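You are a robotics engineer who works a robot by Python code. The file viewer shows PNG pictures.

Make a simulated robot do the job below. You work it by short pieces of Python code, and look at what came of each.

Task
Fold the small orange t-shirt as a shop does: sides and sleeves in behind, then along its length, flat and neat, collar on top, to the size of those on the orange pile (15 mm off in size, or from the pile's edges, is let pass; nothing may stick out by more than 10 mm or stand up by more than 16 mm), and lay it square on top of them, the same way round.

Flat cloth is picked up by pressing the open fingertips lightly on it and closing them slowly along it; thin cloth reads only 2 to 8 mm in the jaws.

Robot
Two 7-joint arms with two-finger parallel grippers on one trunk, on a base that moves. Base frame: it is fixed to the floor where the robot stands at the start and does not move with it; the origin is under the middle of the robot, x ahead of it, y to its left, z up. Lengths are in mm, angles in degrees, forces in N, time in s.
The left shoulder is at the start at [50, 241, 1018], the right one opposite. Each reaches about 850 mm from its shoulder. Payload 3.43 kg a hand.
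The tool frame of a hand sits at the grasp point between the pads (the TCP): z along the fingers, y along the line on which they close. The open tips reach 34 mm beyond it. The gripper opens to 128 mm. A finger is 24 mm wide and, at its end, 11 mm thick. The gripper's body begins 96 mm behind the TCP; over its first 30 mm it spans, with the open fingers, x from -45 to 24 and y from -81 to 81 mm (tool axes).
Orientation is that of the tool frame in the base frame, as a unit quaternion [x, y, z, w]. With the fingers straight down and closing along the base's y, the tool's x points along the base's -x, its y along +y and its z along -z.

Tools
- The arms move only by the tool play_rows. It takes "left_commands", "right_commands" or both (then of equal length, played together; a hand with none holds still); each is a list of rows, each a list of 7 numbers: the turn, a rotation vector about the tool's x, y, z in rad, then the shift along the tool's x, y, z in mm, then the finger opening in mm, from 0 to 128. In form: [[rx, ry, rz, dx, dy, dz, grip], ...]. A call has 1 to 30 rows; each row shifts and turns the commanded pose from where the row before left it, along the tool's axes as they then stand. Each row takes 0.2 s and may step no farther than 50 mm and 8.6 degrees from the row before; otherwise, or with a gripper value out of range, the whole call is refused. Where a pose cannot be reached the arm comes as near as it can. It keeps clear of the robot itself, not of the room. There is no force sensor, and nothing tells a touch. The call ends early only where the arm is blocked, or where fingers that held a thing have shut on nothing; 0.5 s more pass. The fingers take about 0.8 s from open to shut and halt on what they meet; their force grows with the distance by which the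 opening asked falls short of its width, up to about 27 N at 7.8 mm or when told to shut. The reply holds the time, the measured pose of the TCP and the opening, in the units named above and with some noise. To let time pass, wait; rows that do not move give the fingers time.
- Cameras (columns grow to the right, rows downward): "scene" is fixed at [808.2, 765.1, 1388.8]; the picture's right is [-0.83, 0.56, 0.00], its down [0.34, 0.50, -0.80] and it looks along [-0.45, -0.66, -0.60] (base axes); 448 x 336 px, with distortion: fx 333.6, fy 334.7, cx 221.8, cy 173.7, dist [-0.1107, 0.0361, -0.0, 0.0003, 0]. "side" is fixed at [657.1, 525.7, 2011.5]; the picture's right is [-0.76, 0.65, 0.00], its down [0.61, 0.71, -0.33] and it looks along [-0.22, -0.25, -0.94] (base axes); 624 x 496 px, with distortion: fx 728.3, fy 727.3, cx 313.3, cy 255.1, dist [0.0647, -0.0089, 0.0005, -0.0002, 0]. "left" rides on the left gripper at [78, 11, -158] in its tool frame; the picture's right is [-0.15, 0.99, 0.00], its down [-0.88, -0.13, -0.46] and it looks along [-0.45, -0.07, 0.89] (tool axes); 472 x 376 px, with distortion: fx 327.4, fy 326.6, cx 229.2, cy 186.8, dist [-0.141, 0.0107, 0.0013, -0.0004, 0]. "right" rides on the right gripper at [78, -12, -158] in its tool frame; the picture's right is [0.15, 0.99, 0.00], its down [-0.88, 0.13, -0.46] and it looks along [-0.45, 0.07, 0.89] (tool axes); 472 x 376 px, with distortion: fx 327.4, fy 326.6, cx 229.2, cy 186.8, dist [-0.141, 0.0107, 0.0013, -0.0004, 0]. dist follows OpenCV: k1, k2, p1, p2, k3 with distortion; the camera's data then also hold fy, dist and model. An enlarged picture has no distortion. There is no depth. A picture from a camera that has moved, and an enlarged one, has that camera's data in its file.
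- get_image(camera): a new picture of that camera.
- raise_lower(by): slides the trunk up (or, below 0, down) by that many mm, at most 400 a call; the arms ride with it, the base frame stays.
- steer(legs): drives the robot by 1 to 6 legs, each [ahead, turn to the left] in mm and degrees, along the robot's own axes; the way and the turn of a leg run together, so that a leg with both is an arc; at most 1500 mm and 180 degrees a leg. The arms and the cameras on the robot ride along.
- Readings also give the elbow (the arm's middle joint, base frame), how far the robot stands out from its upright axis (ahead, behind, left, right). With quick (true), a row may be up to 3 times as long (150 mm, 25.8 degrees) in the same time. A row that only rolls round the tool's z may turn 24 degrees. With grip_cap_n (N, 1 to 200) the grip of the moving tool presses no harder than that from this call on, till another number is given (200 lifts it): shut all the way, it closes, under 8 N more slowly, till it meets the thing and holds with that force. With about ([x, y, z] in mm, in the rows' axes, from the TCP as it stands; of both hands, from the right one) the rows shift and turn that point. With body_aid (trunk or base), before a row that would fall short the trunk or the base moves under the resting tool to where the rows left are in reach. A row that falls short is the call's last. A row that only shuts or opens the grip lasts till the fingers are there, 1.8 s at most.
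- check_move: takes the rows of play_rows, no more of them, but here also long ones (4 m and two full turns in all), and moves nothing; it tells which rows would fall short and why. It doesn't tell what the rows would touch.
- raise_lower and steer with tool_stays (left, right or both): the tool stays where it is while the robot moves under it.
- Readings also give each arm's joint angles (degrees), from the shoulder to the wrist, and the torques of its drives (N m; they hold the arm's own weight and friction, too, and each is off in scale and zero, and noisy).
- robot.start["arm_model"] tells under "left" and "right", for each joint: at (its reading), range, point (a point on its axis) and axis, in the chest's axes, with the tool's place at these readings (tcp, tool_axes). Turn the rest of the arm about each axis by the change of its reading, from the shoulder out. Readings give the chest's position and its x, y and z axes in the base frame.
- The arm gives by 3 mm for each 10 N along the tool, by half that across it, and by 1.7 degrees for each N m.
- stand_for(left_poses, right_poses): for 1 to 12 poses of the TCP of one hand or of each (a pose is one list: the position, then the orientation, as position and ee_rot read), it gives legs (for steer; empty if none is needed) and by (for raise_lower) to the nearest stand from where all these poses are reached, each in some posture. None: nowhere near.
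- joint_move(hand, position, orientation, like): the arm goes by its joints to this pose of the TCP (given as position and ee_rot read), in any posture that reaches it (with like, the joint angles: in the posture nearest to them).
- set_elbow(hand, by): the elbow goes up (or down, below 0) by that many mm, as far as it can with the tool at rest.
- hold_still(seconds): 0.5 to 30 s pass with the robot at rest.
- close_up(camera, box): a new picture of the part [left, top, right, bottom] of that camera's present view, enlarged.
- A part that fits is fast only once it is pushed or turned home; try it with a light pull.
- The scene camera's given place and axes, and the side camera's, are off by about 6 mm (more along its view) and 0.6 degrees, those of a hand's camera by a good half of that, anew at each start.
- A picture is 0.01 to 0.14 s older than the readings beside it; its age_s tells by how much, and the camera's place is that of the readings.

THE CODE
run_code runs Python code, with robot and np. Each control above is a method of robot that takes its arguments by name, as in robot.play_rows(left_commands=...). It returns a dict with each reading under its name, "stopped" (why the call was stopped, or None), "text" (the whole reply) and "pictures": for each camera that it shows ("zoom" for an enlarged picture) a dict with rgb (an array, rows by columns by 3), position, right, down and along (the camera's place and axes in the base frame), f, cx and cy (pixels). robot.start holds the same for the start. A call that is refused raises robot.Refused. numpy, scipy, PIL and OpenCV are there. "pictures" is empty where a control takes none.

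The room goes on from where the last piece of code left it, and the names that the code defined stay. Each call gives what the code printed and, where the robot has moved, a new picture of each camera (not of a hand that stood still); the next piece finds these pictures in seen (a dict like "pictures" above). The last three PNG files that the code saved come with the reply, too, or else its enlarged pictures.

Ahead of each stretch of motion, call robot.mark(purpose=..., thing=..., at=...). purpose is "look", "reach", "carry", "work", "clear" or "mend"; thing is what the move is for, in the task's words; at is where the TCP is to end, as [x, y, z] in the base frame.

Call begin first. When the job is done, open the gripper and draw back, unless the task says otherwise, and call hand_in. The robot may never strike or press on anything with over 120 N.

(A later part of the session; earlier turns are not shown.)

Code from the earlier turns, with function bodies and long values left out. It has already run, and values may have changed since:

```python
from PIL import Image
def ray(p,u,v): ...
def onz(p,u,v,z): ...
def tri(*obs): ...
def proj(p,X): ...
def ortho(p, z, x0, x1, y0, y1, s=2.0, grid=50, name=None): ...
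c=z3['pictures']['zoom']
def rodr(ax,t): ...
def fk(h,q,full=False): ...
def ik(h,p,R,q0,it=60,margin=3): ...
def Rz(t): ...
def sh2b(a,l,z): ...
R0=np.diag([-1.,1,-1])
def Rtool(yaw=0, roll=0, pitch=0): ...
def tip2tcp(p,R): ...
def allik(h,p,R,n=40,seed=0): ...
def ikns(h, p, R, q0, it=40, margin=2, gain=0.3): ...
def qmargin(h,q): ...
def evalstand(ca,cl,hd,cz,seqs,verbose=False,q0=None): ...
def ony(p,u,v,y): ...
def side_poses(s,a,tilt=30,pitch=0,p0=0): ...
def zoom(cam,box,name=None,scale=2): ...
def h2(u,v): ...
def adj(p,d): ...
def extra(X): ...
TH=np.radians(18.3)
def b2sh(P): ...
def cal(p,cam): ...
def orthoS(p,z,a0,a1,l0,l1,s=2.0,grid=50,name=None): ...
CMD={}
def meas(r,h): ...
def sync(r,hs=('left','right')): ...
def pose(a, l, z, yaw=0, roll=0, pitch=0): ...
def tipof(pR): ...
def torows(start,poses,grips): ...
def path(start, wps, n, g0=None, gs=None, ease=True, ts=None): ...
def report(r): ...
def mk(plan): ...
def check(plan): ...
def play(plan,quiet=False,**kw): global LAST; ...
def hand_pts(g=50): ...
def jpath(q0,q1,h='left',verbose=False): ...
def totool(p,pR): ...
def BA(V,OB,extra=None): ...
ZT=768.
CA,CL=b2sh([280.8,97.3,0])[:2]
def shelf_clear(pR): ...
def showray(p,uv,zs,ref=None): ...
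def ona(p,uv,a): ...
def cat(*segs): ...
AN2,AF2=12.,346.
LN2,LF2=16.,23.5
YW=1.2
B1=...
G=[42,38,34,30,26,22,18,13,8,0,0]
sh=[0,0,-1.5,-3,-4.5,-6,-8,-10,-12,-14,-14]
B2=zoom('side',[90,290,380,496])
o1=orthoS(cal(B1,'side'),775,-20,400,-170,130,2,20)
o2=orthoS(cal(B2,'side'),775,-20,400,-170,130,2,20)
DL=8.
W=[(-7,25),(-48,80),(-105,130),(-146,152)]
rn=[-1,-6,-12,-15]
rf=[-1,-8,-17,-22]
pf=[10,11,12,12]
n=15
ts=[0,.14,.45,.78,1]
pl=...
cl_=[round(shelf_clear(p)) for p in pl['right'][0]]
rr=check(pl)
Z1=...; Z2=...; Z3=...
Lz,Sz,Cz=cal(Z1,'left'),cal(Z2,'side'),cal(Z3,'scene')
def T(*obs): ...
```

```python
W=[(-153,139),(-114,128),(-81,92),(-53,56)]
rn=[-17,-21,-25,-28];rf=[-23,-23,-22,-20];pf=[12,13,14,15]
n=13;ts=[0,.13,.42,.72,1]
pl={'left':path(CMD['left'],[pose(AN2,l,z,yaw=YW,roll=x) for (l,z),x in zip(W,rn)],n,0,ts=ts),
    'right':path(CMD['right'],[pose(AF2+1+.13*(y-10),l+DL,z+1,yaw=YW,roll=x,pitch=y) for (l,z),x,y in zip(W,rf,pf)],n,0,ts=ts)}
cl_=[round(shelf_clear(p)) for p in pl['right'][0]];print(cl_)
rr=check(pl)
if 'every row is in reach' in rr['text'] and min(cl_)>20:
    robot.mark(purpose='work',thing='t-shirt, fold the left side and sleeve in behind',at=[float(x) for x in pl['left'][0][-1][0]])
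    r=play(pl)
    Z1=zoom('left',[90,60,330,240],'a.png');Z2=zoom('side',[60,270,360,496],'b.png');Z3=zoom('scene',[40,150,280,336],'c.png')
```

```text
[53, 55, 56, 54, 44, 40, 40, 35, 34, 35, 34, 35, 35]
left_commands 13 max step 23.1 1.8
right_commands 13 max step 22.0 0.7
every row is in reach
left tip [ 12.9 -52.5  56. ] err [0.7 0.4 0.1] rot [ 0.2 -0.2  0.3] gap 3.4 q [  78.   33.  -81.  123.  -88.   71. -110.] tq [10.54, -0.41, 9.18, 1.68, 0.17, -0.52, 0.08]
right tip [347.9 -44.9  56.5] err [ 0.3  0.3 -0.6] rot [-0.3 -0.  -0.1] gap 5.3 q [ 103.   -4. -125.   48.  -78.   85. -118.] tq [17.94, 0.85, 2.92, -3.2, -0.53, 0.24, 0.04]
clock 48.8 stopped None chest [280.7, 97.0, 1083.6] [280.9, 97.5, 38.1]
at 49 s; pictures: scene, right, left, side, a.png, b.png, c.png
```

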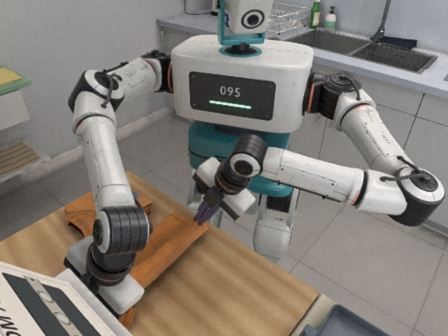

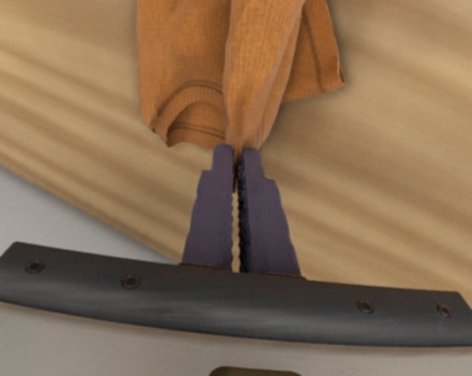

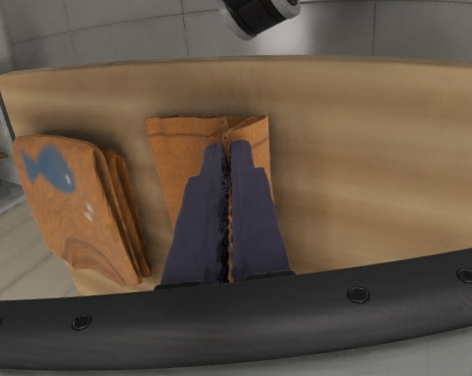

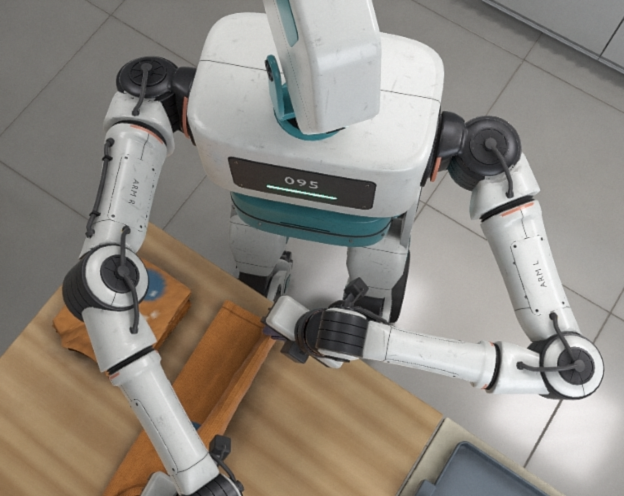

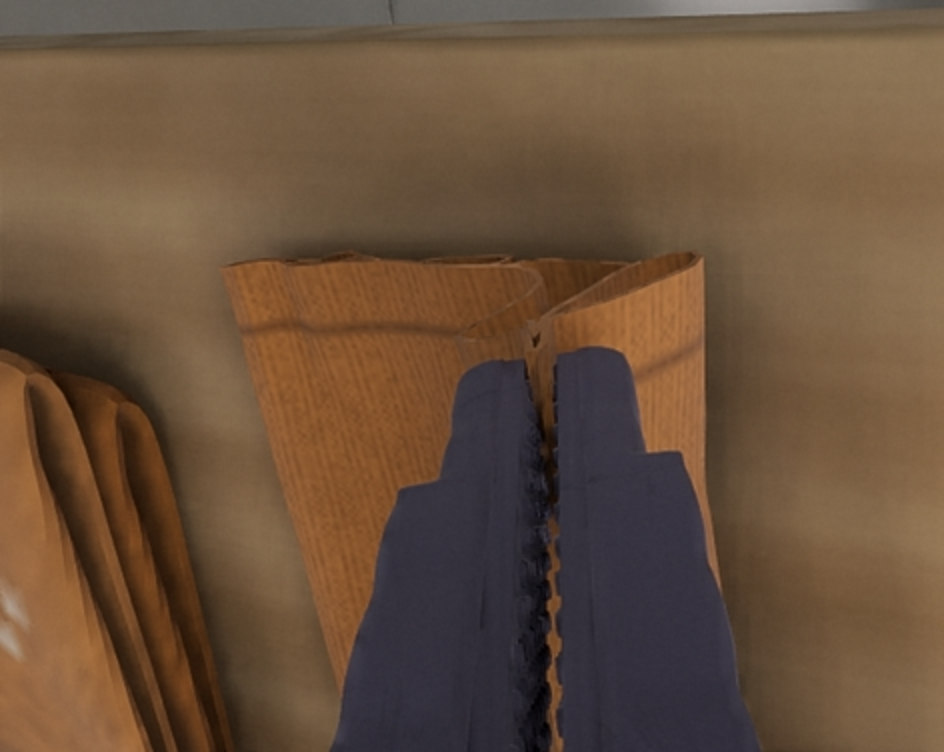

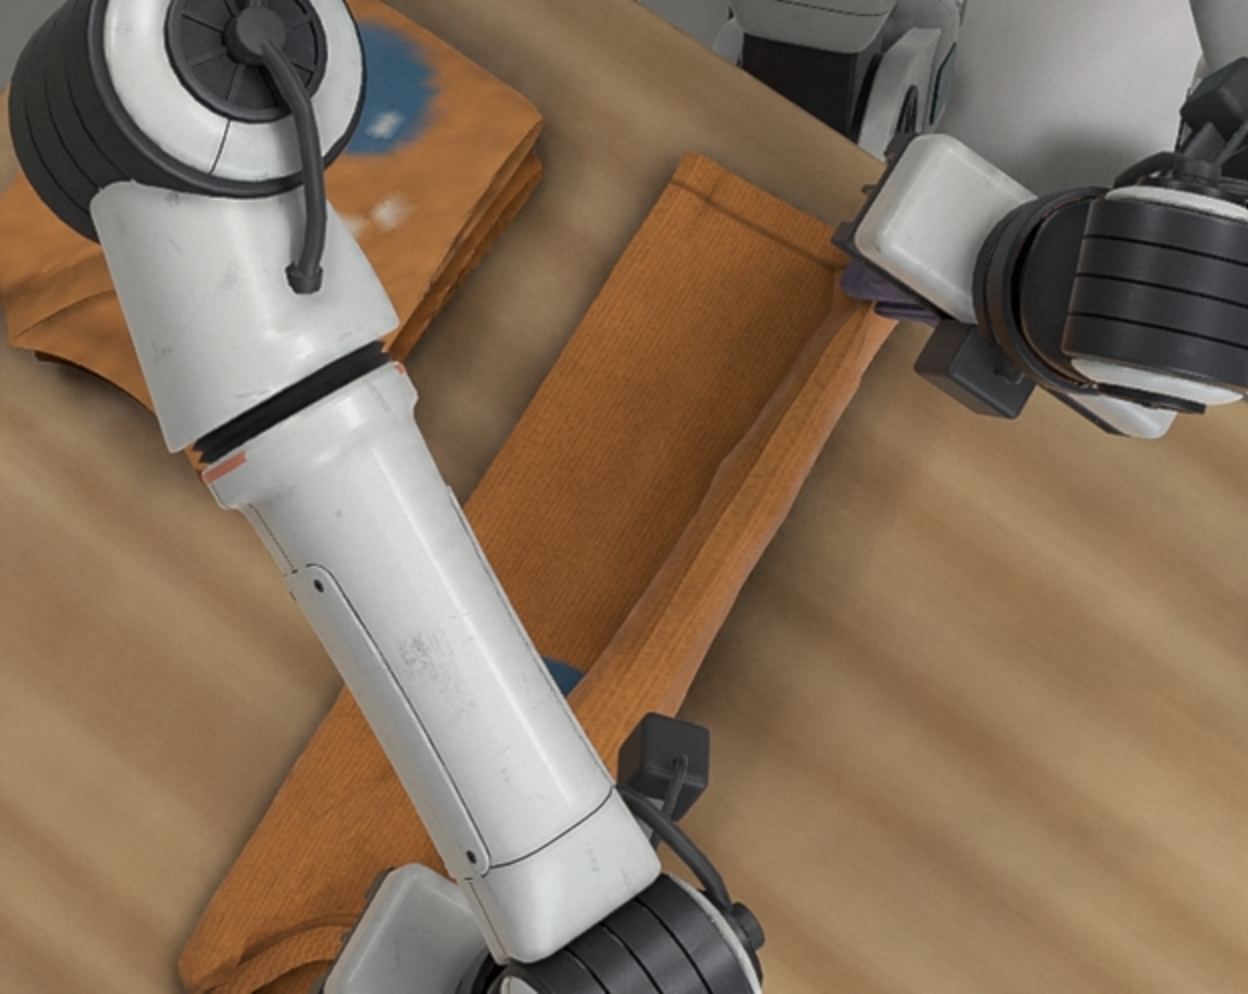

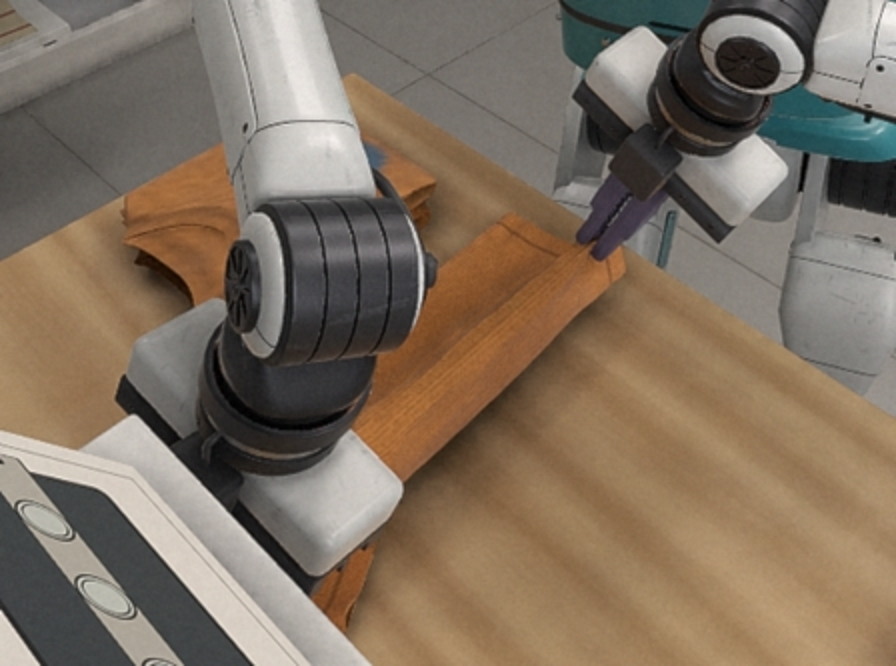

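```python
Lz,Sz,Cz=cal(Z1,'left'),cal(Z2,'side'),cal(Z3,'scene')
print('flap2 end',T((Lz,(702,255)),(Cz,(626,272))))
print('fold1 hem',T((Lz,(222,267)),(Sz,(686,154)),(Cz,(508,213))))
print('fold1 shoulder',b2sh(onz(Sz,*h2(180,965),776)))
Z4=zoom('right',[110,0,370,190],'a.png');_=zoom('left',[195,95,285,160],'b.png')
_=orthoS(cal(Z4,'right'),773,240,420,-200,60,3,20,'c.png')
```

```text
flap2 end (array([ -3.6, -41.3,  16.5]), array([0.3, 0.3]))
fold1 hem (array([   2. , -157.7,   12.4]), array([0.7, 0.6, 0.4]))
fold1 shoulder [ 372.54 -148.33  776.  ]
at 49 s; pictures: a.png, b.png, c.png
```

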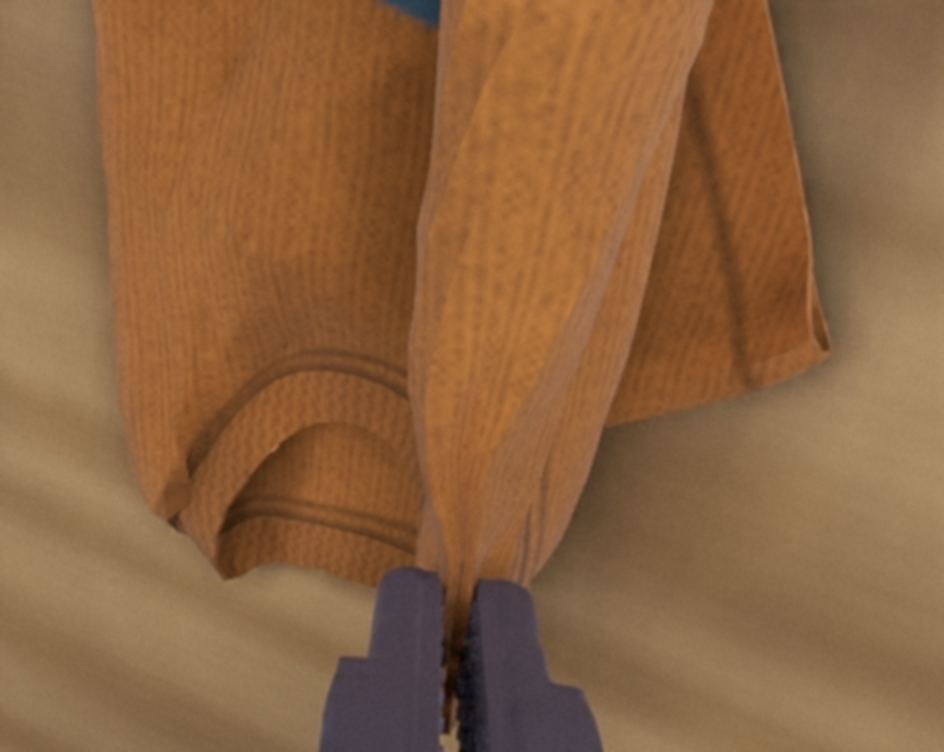

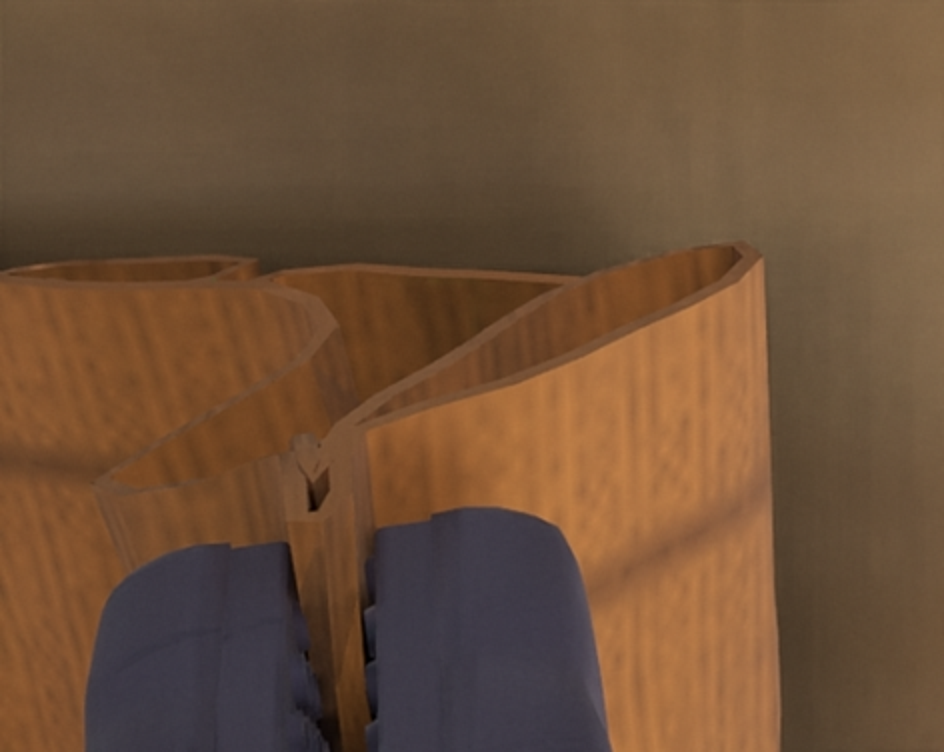

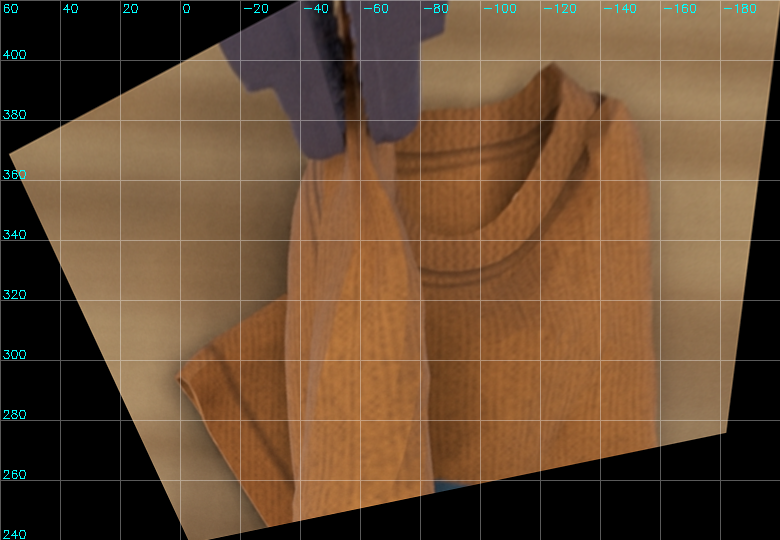

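```python
W=[(-47,43),(-34,37),(-20,31)]
rn=[-30,-31,-32];rf=[-19,-18,-17];pf=[15.5,16,16.5]
n=6;ts=[0,.35,.68,1]
pl={'left':path(CMD['left'],[pose(AN2,l,z,yaw=YW,roll=x) for (l,z),x in zip(W,rn)],n,0,ts=ts),
    'right':path(CMD['right'],[pose(AF2+1+.13*(y-10),l+DL,z+3,yaw=YW,roll=x,pitch=y) for (l,z),x,y in zip(W,rf,pf)],n,0,ts=ts)}
cl_=[round(shelf_clear(p)) for p in pl['right'][0]];print(cl_)
rr=check(pl)
if 'every row is in reach' in rr['text'] and min(cl_)>20:
    robot.mark(purpose='work',thing='t-shirt, fold the left side and sleeve in behind',at=[float(x) for x in pl['left'][0][-1][0]])
    r=play(pl)
    Z1=zoom('left',[150,80,310,190],'a.png');Z3=zoom('scene',[120,190,260,310],'c.png')
```

```text
[37, 39, 42, 44, 46, 46]
left_commands 6 max step 13.0 1.1
right_commands 6 max step 12.1 0.9
every row is in reach
left tip [ 12.5 -19.4  31.2] err [0.5 0.6 0.2] rot [-0.1 -0.1  0.2] gap 3.4 q [  72.   42.  -81.  123.  -87.   67. -122.] tq [10.03, 1.25, 9.07, 2.31, 0.24, -0.54, 0.02]
right tip [348.  -11.4  33.8] err [ 0.1  0.8 -0.3] rot [-0.3 -0.2 -0.1] gap 5.3 q [  99.   -7. -125.   43.  -79.   82. -117.] tq [17.44, 0.88, 2.99, -3.85, -0.38, 0.34, -0.03]
clock 50.9 stopped None chest [280.6, 97.0, 1083.6] [280.9, 97.5, 38.1]
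at 51 s; pictures: scene, right, left, side, a.png, c.png
```

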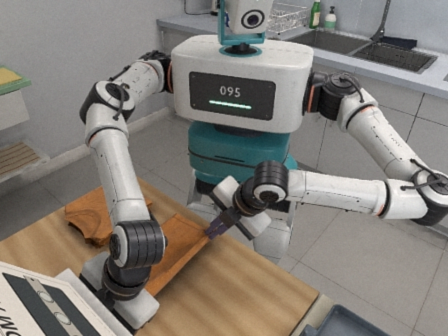

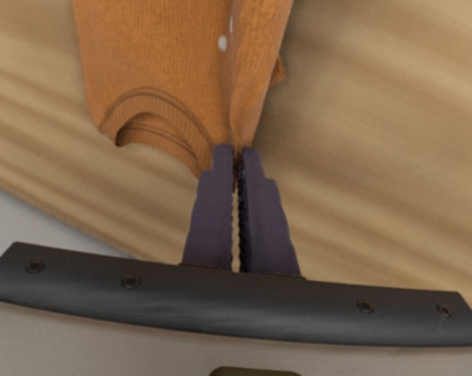

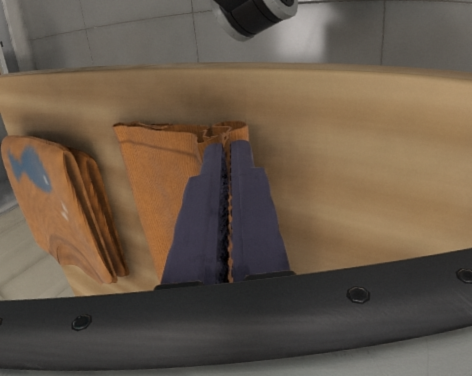

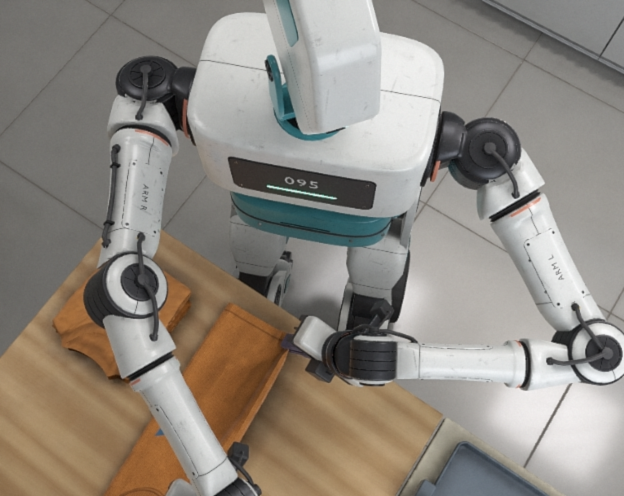

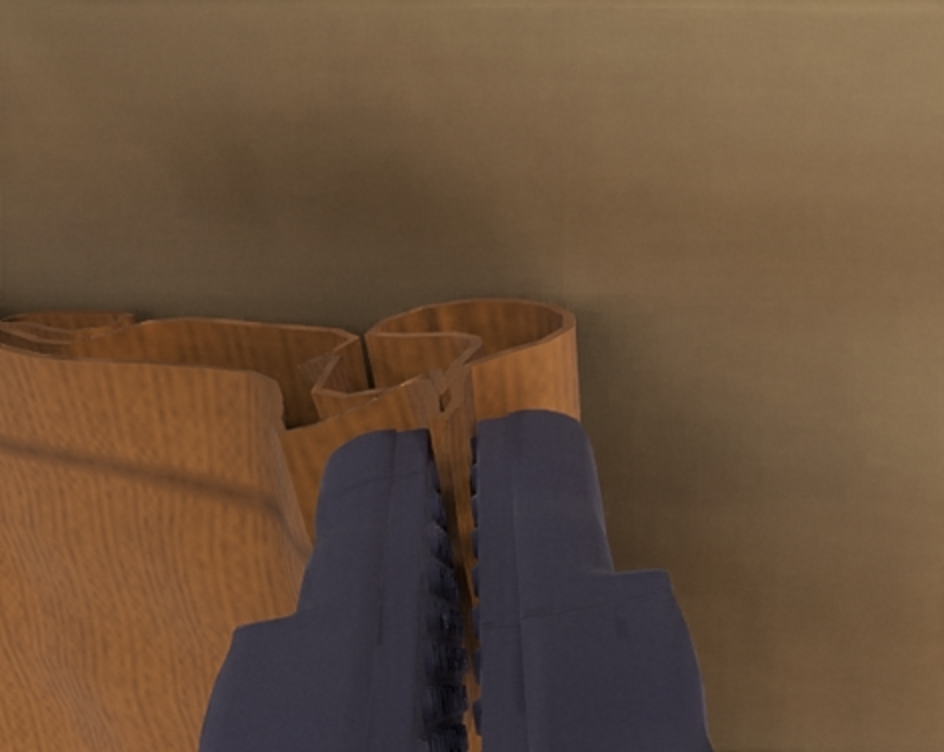

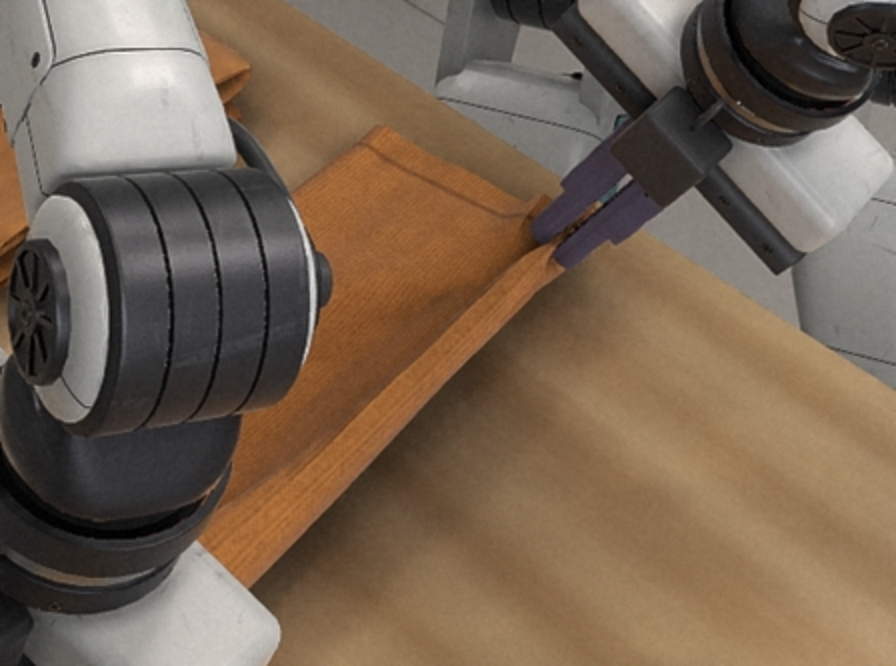

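```python
W=[(-5,23),(6,12)]
rn=[-32,-32];rf=[-16,-15];pf=[17,17.5]
n=5;ts=[0,.55,1]
pl={'left':path(CMD['left'],[pose(AN2,l,z,yaw=YW,roll=x) for (l,z),x in zip(W,rn)],n,0,ts=ts),
    'right':path(CMD['right'],[pose(AF2+1+.13*(y-10),l+DL-2,z+2,yaw=YW,roll=x,pitch=y) for (l,z),x,y in zip(W,rf,pf)],n,0,ts=ts)}
cl_=[round(shelf_clear(p)) for p in pl['right'][0]];print(cl_)
rr=check(pl)
if 'every row is in reach' in rr['text'] and min(cl_)>20:
    robot.mark(purpose='work',thing='t-shirt, fold the left side and sleeve in behind',at=[float(x) for x in pl['left'][0][-1][0]])
    r=play(pl)
    Z1=zoom('left',[90,80,290,210],'a.png');Z2=zoom('side',[60,270,360,496]);Z4=zoom('right',[40,0,340,220],'b.png')
    _=orthoS(cal(Z2,'side'),778,-20,400,-180,80,2.2,20,'c.png')
```

```text
[47, 48, 51, 54, 55]
left_commands 5 max step 10.8 0.0
right_commands 5 max step 10.2 0.8
every row is in reach
left tip [12.9  6.5 12.1] err [0.8 0.5 0.1] rot [-0.1 -0.1  0.2] gap 3.4 q [  69.   46.  -81.  122.  -86.   66. -128.] tq [9.15, 2.18, 8.53, 2.5, 0.19, -0.43, 0.07]
right tip [348.4  12.8  13.9] err [ 0.5  0.9 -0.1] rot [-0.2  0.  -0.1] gap 5.3 q [  95.  -11. -125.   36.  -80.   80. -118.] tq [17.44, 0.16, 2.27, -3.38, -0.49, 0.09, 0.06]
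clock 52.3 stopped None chest [280.6, 97.0, 1083.6] [280.9, 97.5, 38.1]
at 52 s; pictures: scene, right, left, side, a.png, b.png, c.png
```

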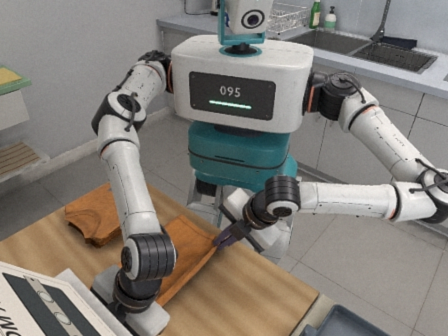

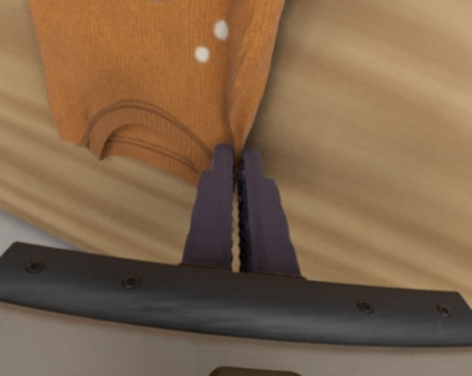

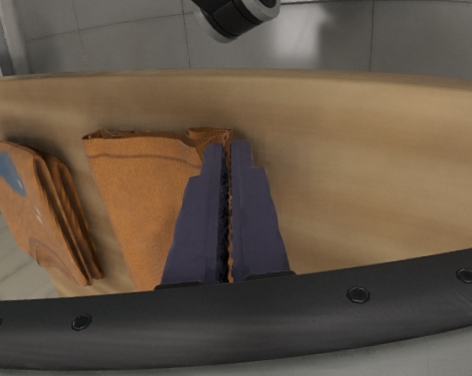

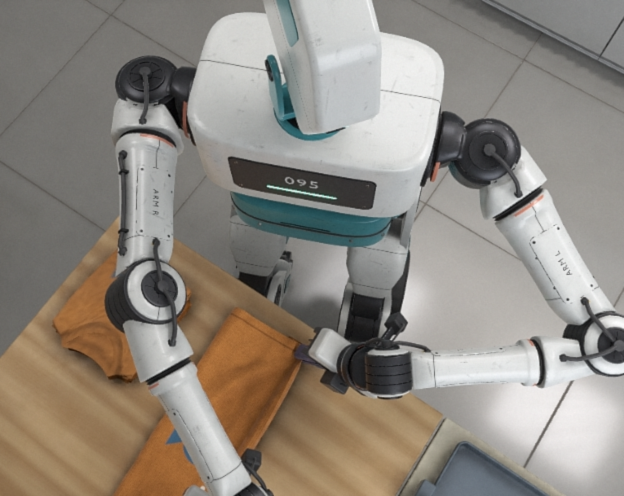

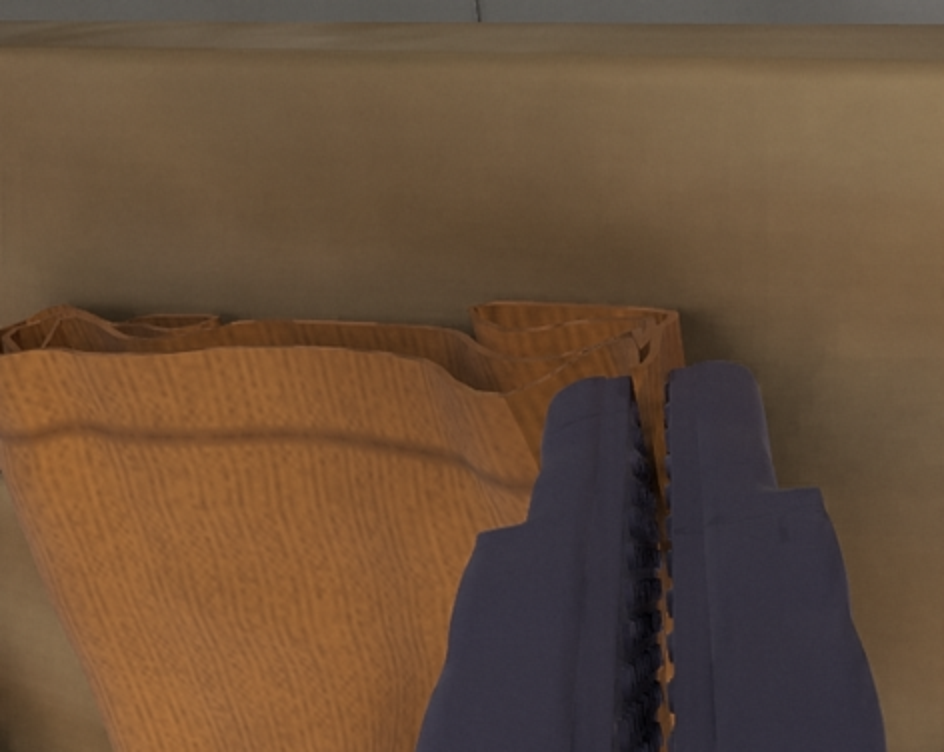

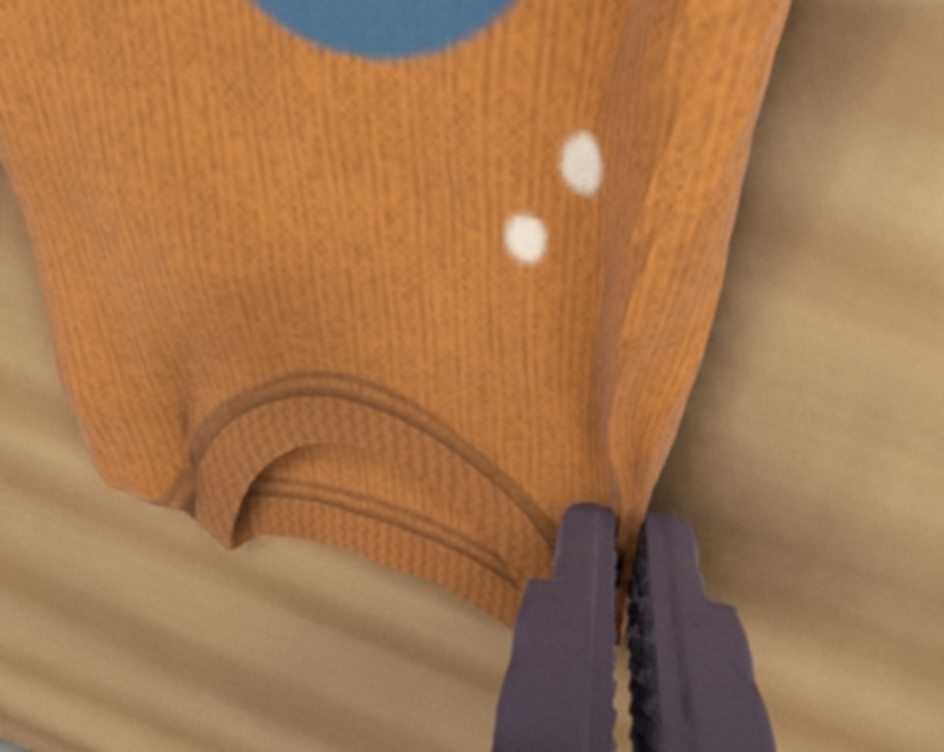

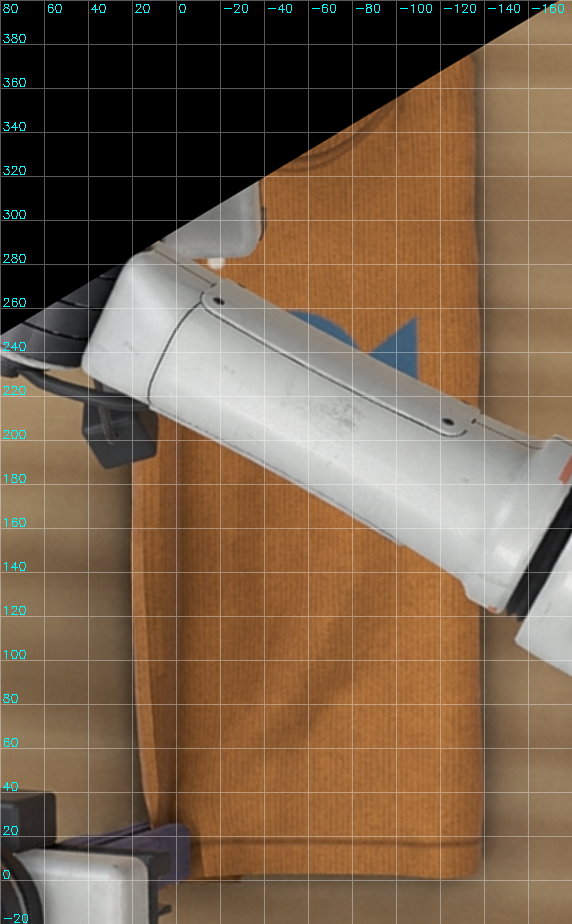

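```python
l1=([pose(AN2,7,14,yaw=YW,roll=-32),pose(AN2,9,18,yaw=YW,roll=-32),pose(AN2,12,21,yaw=YW,roll=-32),pose(AN2,16,23,yaw=YW,roll=-32)],[14,22,28,28])
r1=([pose(348,13,15,yaw=YW,roll=-15,pitch=17.5),pose(348,15,17,yaw=YW,roll=-15,pitch=17.5),pose(348,17,19,yaw=YW,roll=-14,pitch=17.5),pose(347,19,21,yaw=YW,roll=-14,pitch=17.5)],[14,24,32,32])
l2=path(l1[0][-1],[pose(AN2,35,44,yaw=YW,roll=-30),pose(AN2+25,58,85,yaw=15,roll=-20)],7,28,[28,40],ts=[0,.48,1])
r2=path(r1[0][-1],[pose(340,25,44,yaw=YW,roll=-11,pitch=17),pose(305,30,85,yaw=15,roll=-4,pitch=12)],7,32,[32,44],ts=[0,.48,1])
pl={'left':cat(l1,l2),'right':cat(r1,r2)}
cl_=[round(shelf_clear(p)) for p in pl['right'][0]];print(cl_)
rr=check(pl)
if 'every row is in reach' in rr['text'] and min(cl_)>18:
    robot.mark(purpose='clear',thing='t-shirt, left fold',at=[float(x) for x in l2[0][-1][0]])
    r=play(pl)
    Z1=zoom('left',[0,40,330,290],'a.png');Z2=zoom('side',[60,270,360,496]);Z3=zoom('scene',[60,180,270,336],'b.png')
    _=orthoS(cal(Z2,'side'),778,-20,400,-180,80,2.2,20,'c.png')
```

```text
[55, 54, 53, 54, 54, 54, 51, 49, 51, 53, 55]
left_commands 11 max step 21.2 7.1
right_commands 11 max step 21.4 6.2
every row is in reach
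left tip [37.9 58.6 85.2] err [0.8 0.5 0.3] rot [ 0.2 -0.2  0.1] gap 38.7 q [  85.   43.  -79.  118.  -79.   82. -110.] tq [10.06, 1.12, 9.39, 1.23, 0.04, -0.49, -0.01]
right tip [305.3  30.1  85.2] err [0.3 0.1 0.2] rot [-0.  0. -0.] gap 43.3 q [ 107.    0. -115.   57.  -75.   79. -123.] tq [16.05, 0.65, 4.35, -3.3, -0.08, 0.26, -0.03]
clock 55.0 stopped None chest [280.6, 97.0, 1082.3] [280.9, 97.5, 38.1]
at 55 s; pictures: scene, right, left, side, a.png, b.png, c.png
```

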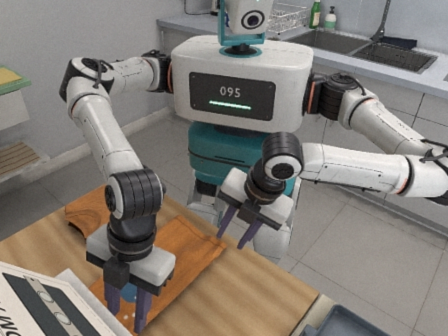

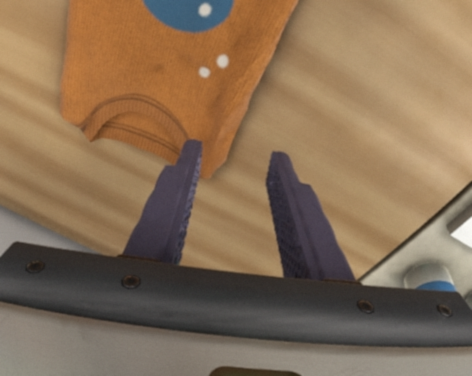

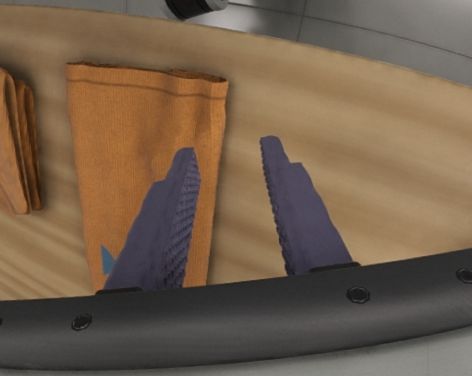

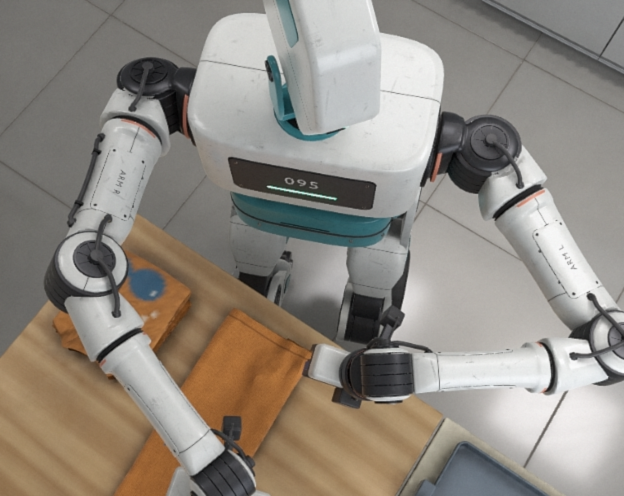

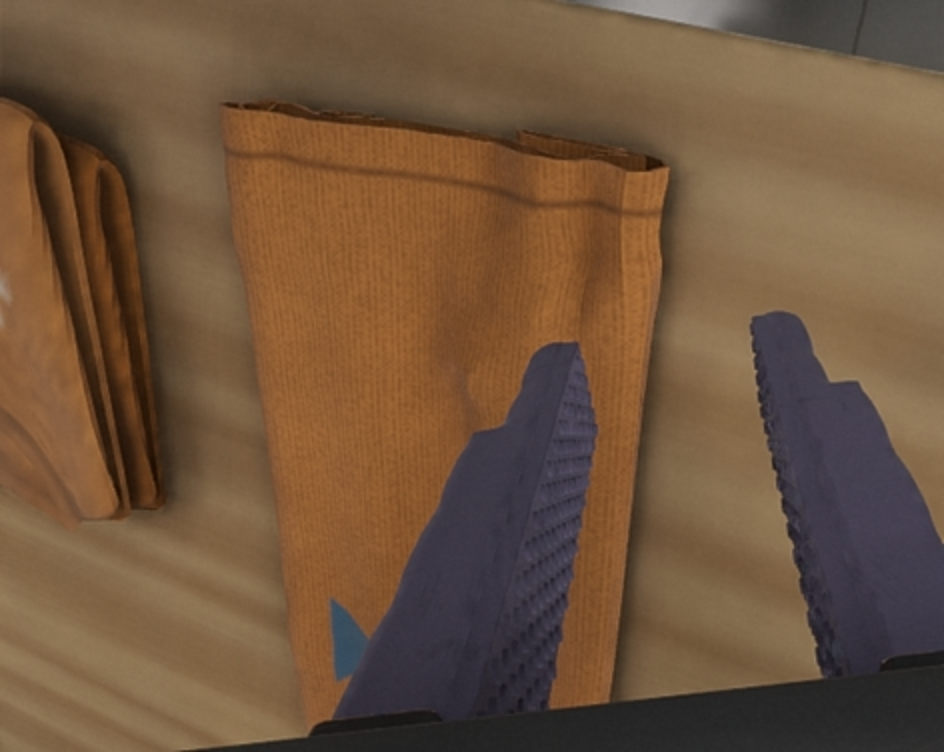

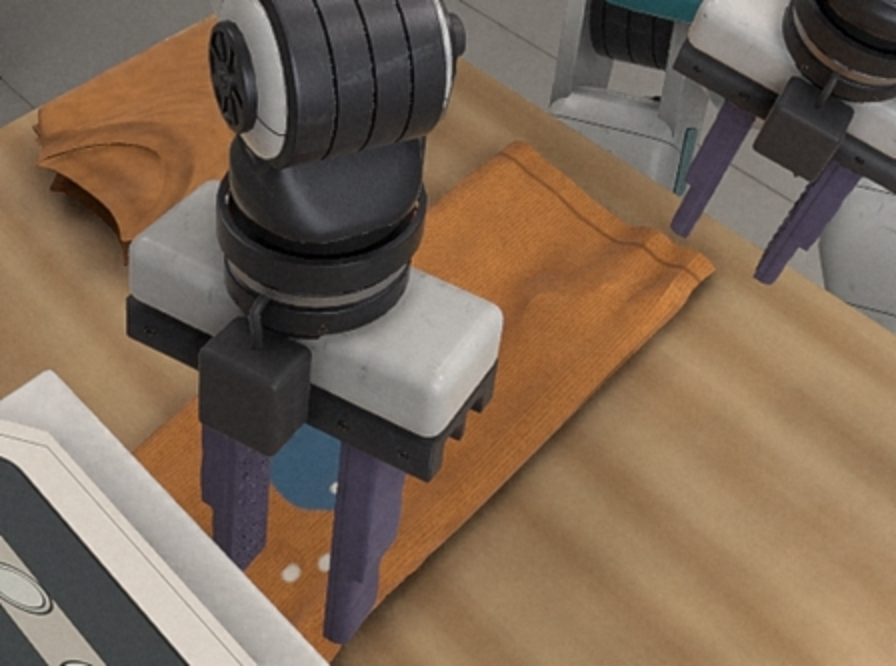

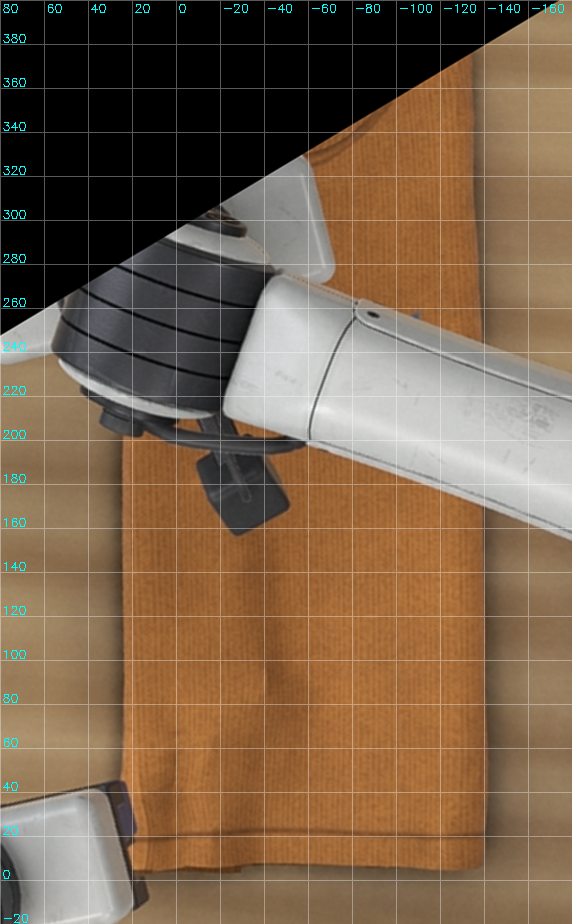

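```python
Z4=zoom('right',[30,0,330,220],'a.png')
Lz,Sz,Cz,Rz4=cal(Z1,'left'),cal(Z2,'side'),cal(Z3,'scene'),cal(Z4,'right')
print('hem R',T((Lz,(220,105)),(Cz,(518,141))),'hem L',T((Lz,(669,168)),(Cz,(716,268))))
o1=orthoS(Rz4,780,180,420,-180,80,3,20,'b.png')
o2=orthoS(cal(c,'side'),801,-10,240,-410,-180,3.5,10,'c.png')
```

```text
hem R (array([   7.7, -131.2,   22.5]), array([0.7, 0.7])) hem L (array([ 4.1, 25.9,  8.9]), array([0.1, 0.1]))
at 55 s; pictures: a.png, b.png, c.png
```

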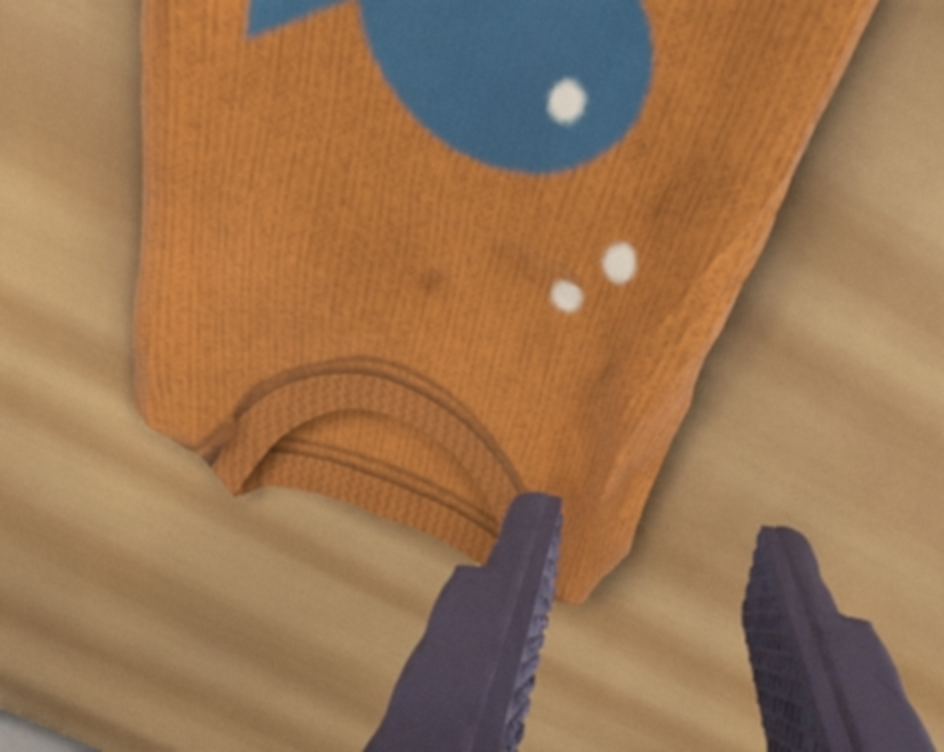

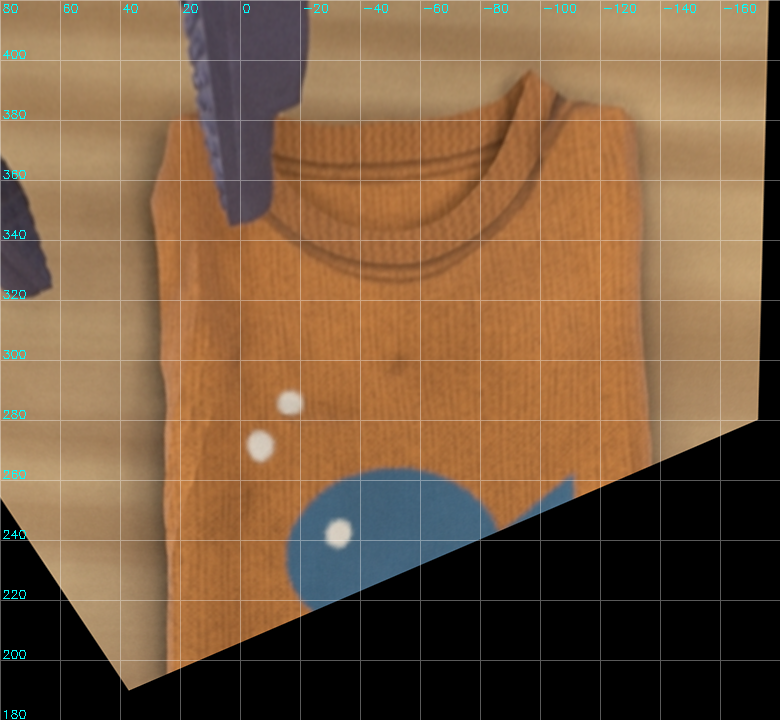

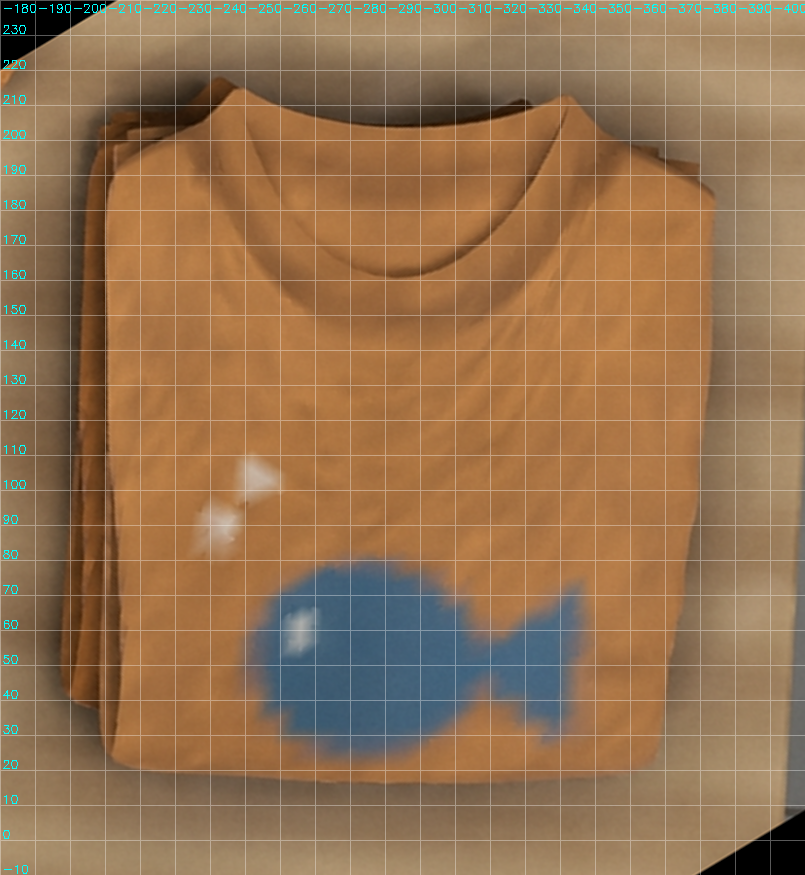

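```python
def Rt2(yaw=90,lean=0,tilt=0,turn=0):
    return Rz(TH+np.radians(turn))@rodr((0,1,0),np.radians(-tilt))@rodr((1,0,0),np.radians(lean))@Rz(np.radians(yaw))@R0
def pose2(a,l,z,lean=0,tilt=0,turn=0,yaw=90):
    R=Rt2(yaw,lean,tilt,turn);return (tip2tcp(sh2b(a,l,ZT+z),R),R)
def seq3(l0,l1,lean):
    return [pose2(191,l0,6,lean),pose2(191,l0,200,lean),pose2(230,(l0+l1)/2,235,lean),pose2(250,l1,215,lean,10),pose2(190,l1,170,lean,15),pose2(100,l1,95,lean,28),pose2(40,l1,52,lean,35),pose2(10,l1,80,lean,35)]
seqs={'left':seq3(2,-234,-11),'right':seq3(-117,-353,3)}
for back in (0,50,80):
  for hd in (-6,0,6):
    th=np.radians((19.8+hd)/2)
    ca,cl=CA-back*np.cos(th),CL-back*np.sin(th)
    print(back,hd,round(ca),round(cl),evalstand(ca,cl,hd,1083,seqs))
evalstand(CA-69,CL-12,0,1083,seqs,True)
```

```text
0 -6 -275 -130 {'left': (0, 294, 521, 10), 'right': (201, 107, 532, 2)}
0 0 -275 -130 {'left': (0, 306, 544, 8), 'right': (114, 82, 508, 2)}
0 6 -275 -130 {'left': (0, 317, 567, 5), 'right': (112, 57, 484, 2)}
50 -6 -325 -136 {'left': (0, 302, 558, 16), 'right': (141, 157, 578, 2)}
50 0 -324 -138 {'left': (0, 315, 580, 15), 'right': (124, 131, 555, 2)}
50 6 -324 -141 {'left': (0, 327, 601, 2), 'right': (130, 106, 530, 2)}
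80 -6 -355 -139 {'left': (0, 310, 580, 17), 'right': (154, 187, 607, 2)}
80 0 -354 -144 {'left': (0, 324, 602, 8), 'right': (135, 161, 583, 2)}
80 6 -353 -148 {'left': (9, 337, 623, 2), 'right': (125, 135, 559, 2)}
left [ 535.  150. -276.] [ 106.   29. -124.   81.  -61.   60.  -50.] 0.0 0.0 489 [322. 376.  67.]
left [535. 150. -82.] [ 120.   29. -112.   74.  -55.   84.  -50.] 0.0 0.0 510 [295. 376. 135.]
left [574.  32. -47.] [ 116.    5. -107.   45.  -53.   92.  -51.] 0.0 0.0 580 [332. 247. 131.]
left [588. -86. -67.] [ 113.  -12. -104.   34.  -61.   83.  -45.] 0.0 0.0 595 [328. 158. 111.]
left [ 526.  -86. -113.] [ 116.    1. -106.   73.  -71.   69.  -22.] 0.0 0.0 514 [332. 228. 130.]
left [ 429.  -86. -191.] [ 119.    1. -112.  108. -100.   58.   19.] 0.0 0.0 390 [325. 231. 144.]
left [ 365.  -86. -236.] [ 112.   -5. -113.  120. -120.   70.   42.] 0.0 0.0 339 [337. 194. 109.]
left [ 335.  -86. -208.] [ 113.   -5. -106.  124. -116.   77.   43.] 0.0 0.0 321 [335. 194. 114.]
right [ 535.   23. -275.] [ 103.   15. -116.   80.  -85.   65. -170.] 91.5 37.5 548 [ 348. -304.   60.]
right [535.  23. -81.] [  93.   14.  -69.   72.  -91.  104. -170.] 65.5 41.7 568 [ 355. -297.   24.]
right [574. -95. -46.] [  93.   28.  -62.   71.  -92.  109. -170.] 71.7 56.2 573 [ 332. -369.   23.]
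right [ 588. -213.  -67.] [ 107.   47.  -90.   85.  -86.   91. -170.] 71.3 62.4 524 [ 264. -456.   67.]
right [ 525. -213. -112.] [ 145.   30. -145.  123. -101.   46. -170.] 38.5 24.3 431 [ 220. -384.  217.]
right [ 428. -213. -190.] [ 141.   42. -145.  139. -114.   52. -170.] 10.0 4.9 269 [ 212. -440.  175.]
right [ 365. -213. -235.] [ 133.   47. -145.  142. -121.   54. -170.] 28.2 7.6 185 [ 223. -459.  138.]
right [ 335. -213. -207.] [ 143.   37. -145.  142. -104.   52. -170.] 43.5 12.4 151 [ 217. -418.  194.]
at 55 s; pictures: none, as the robot has not moved
```

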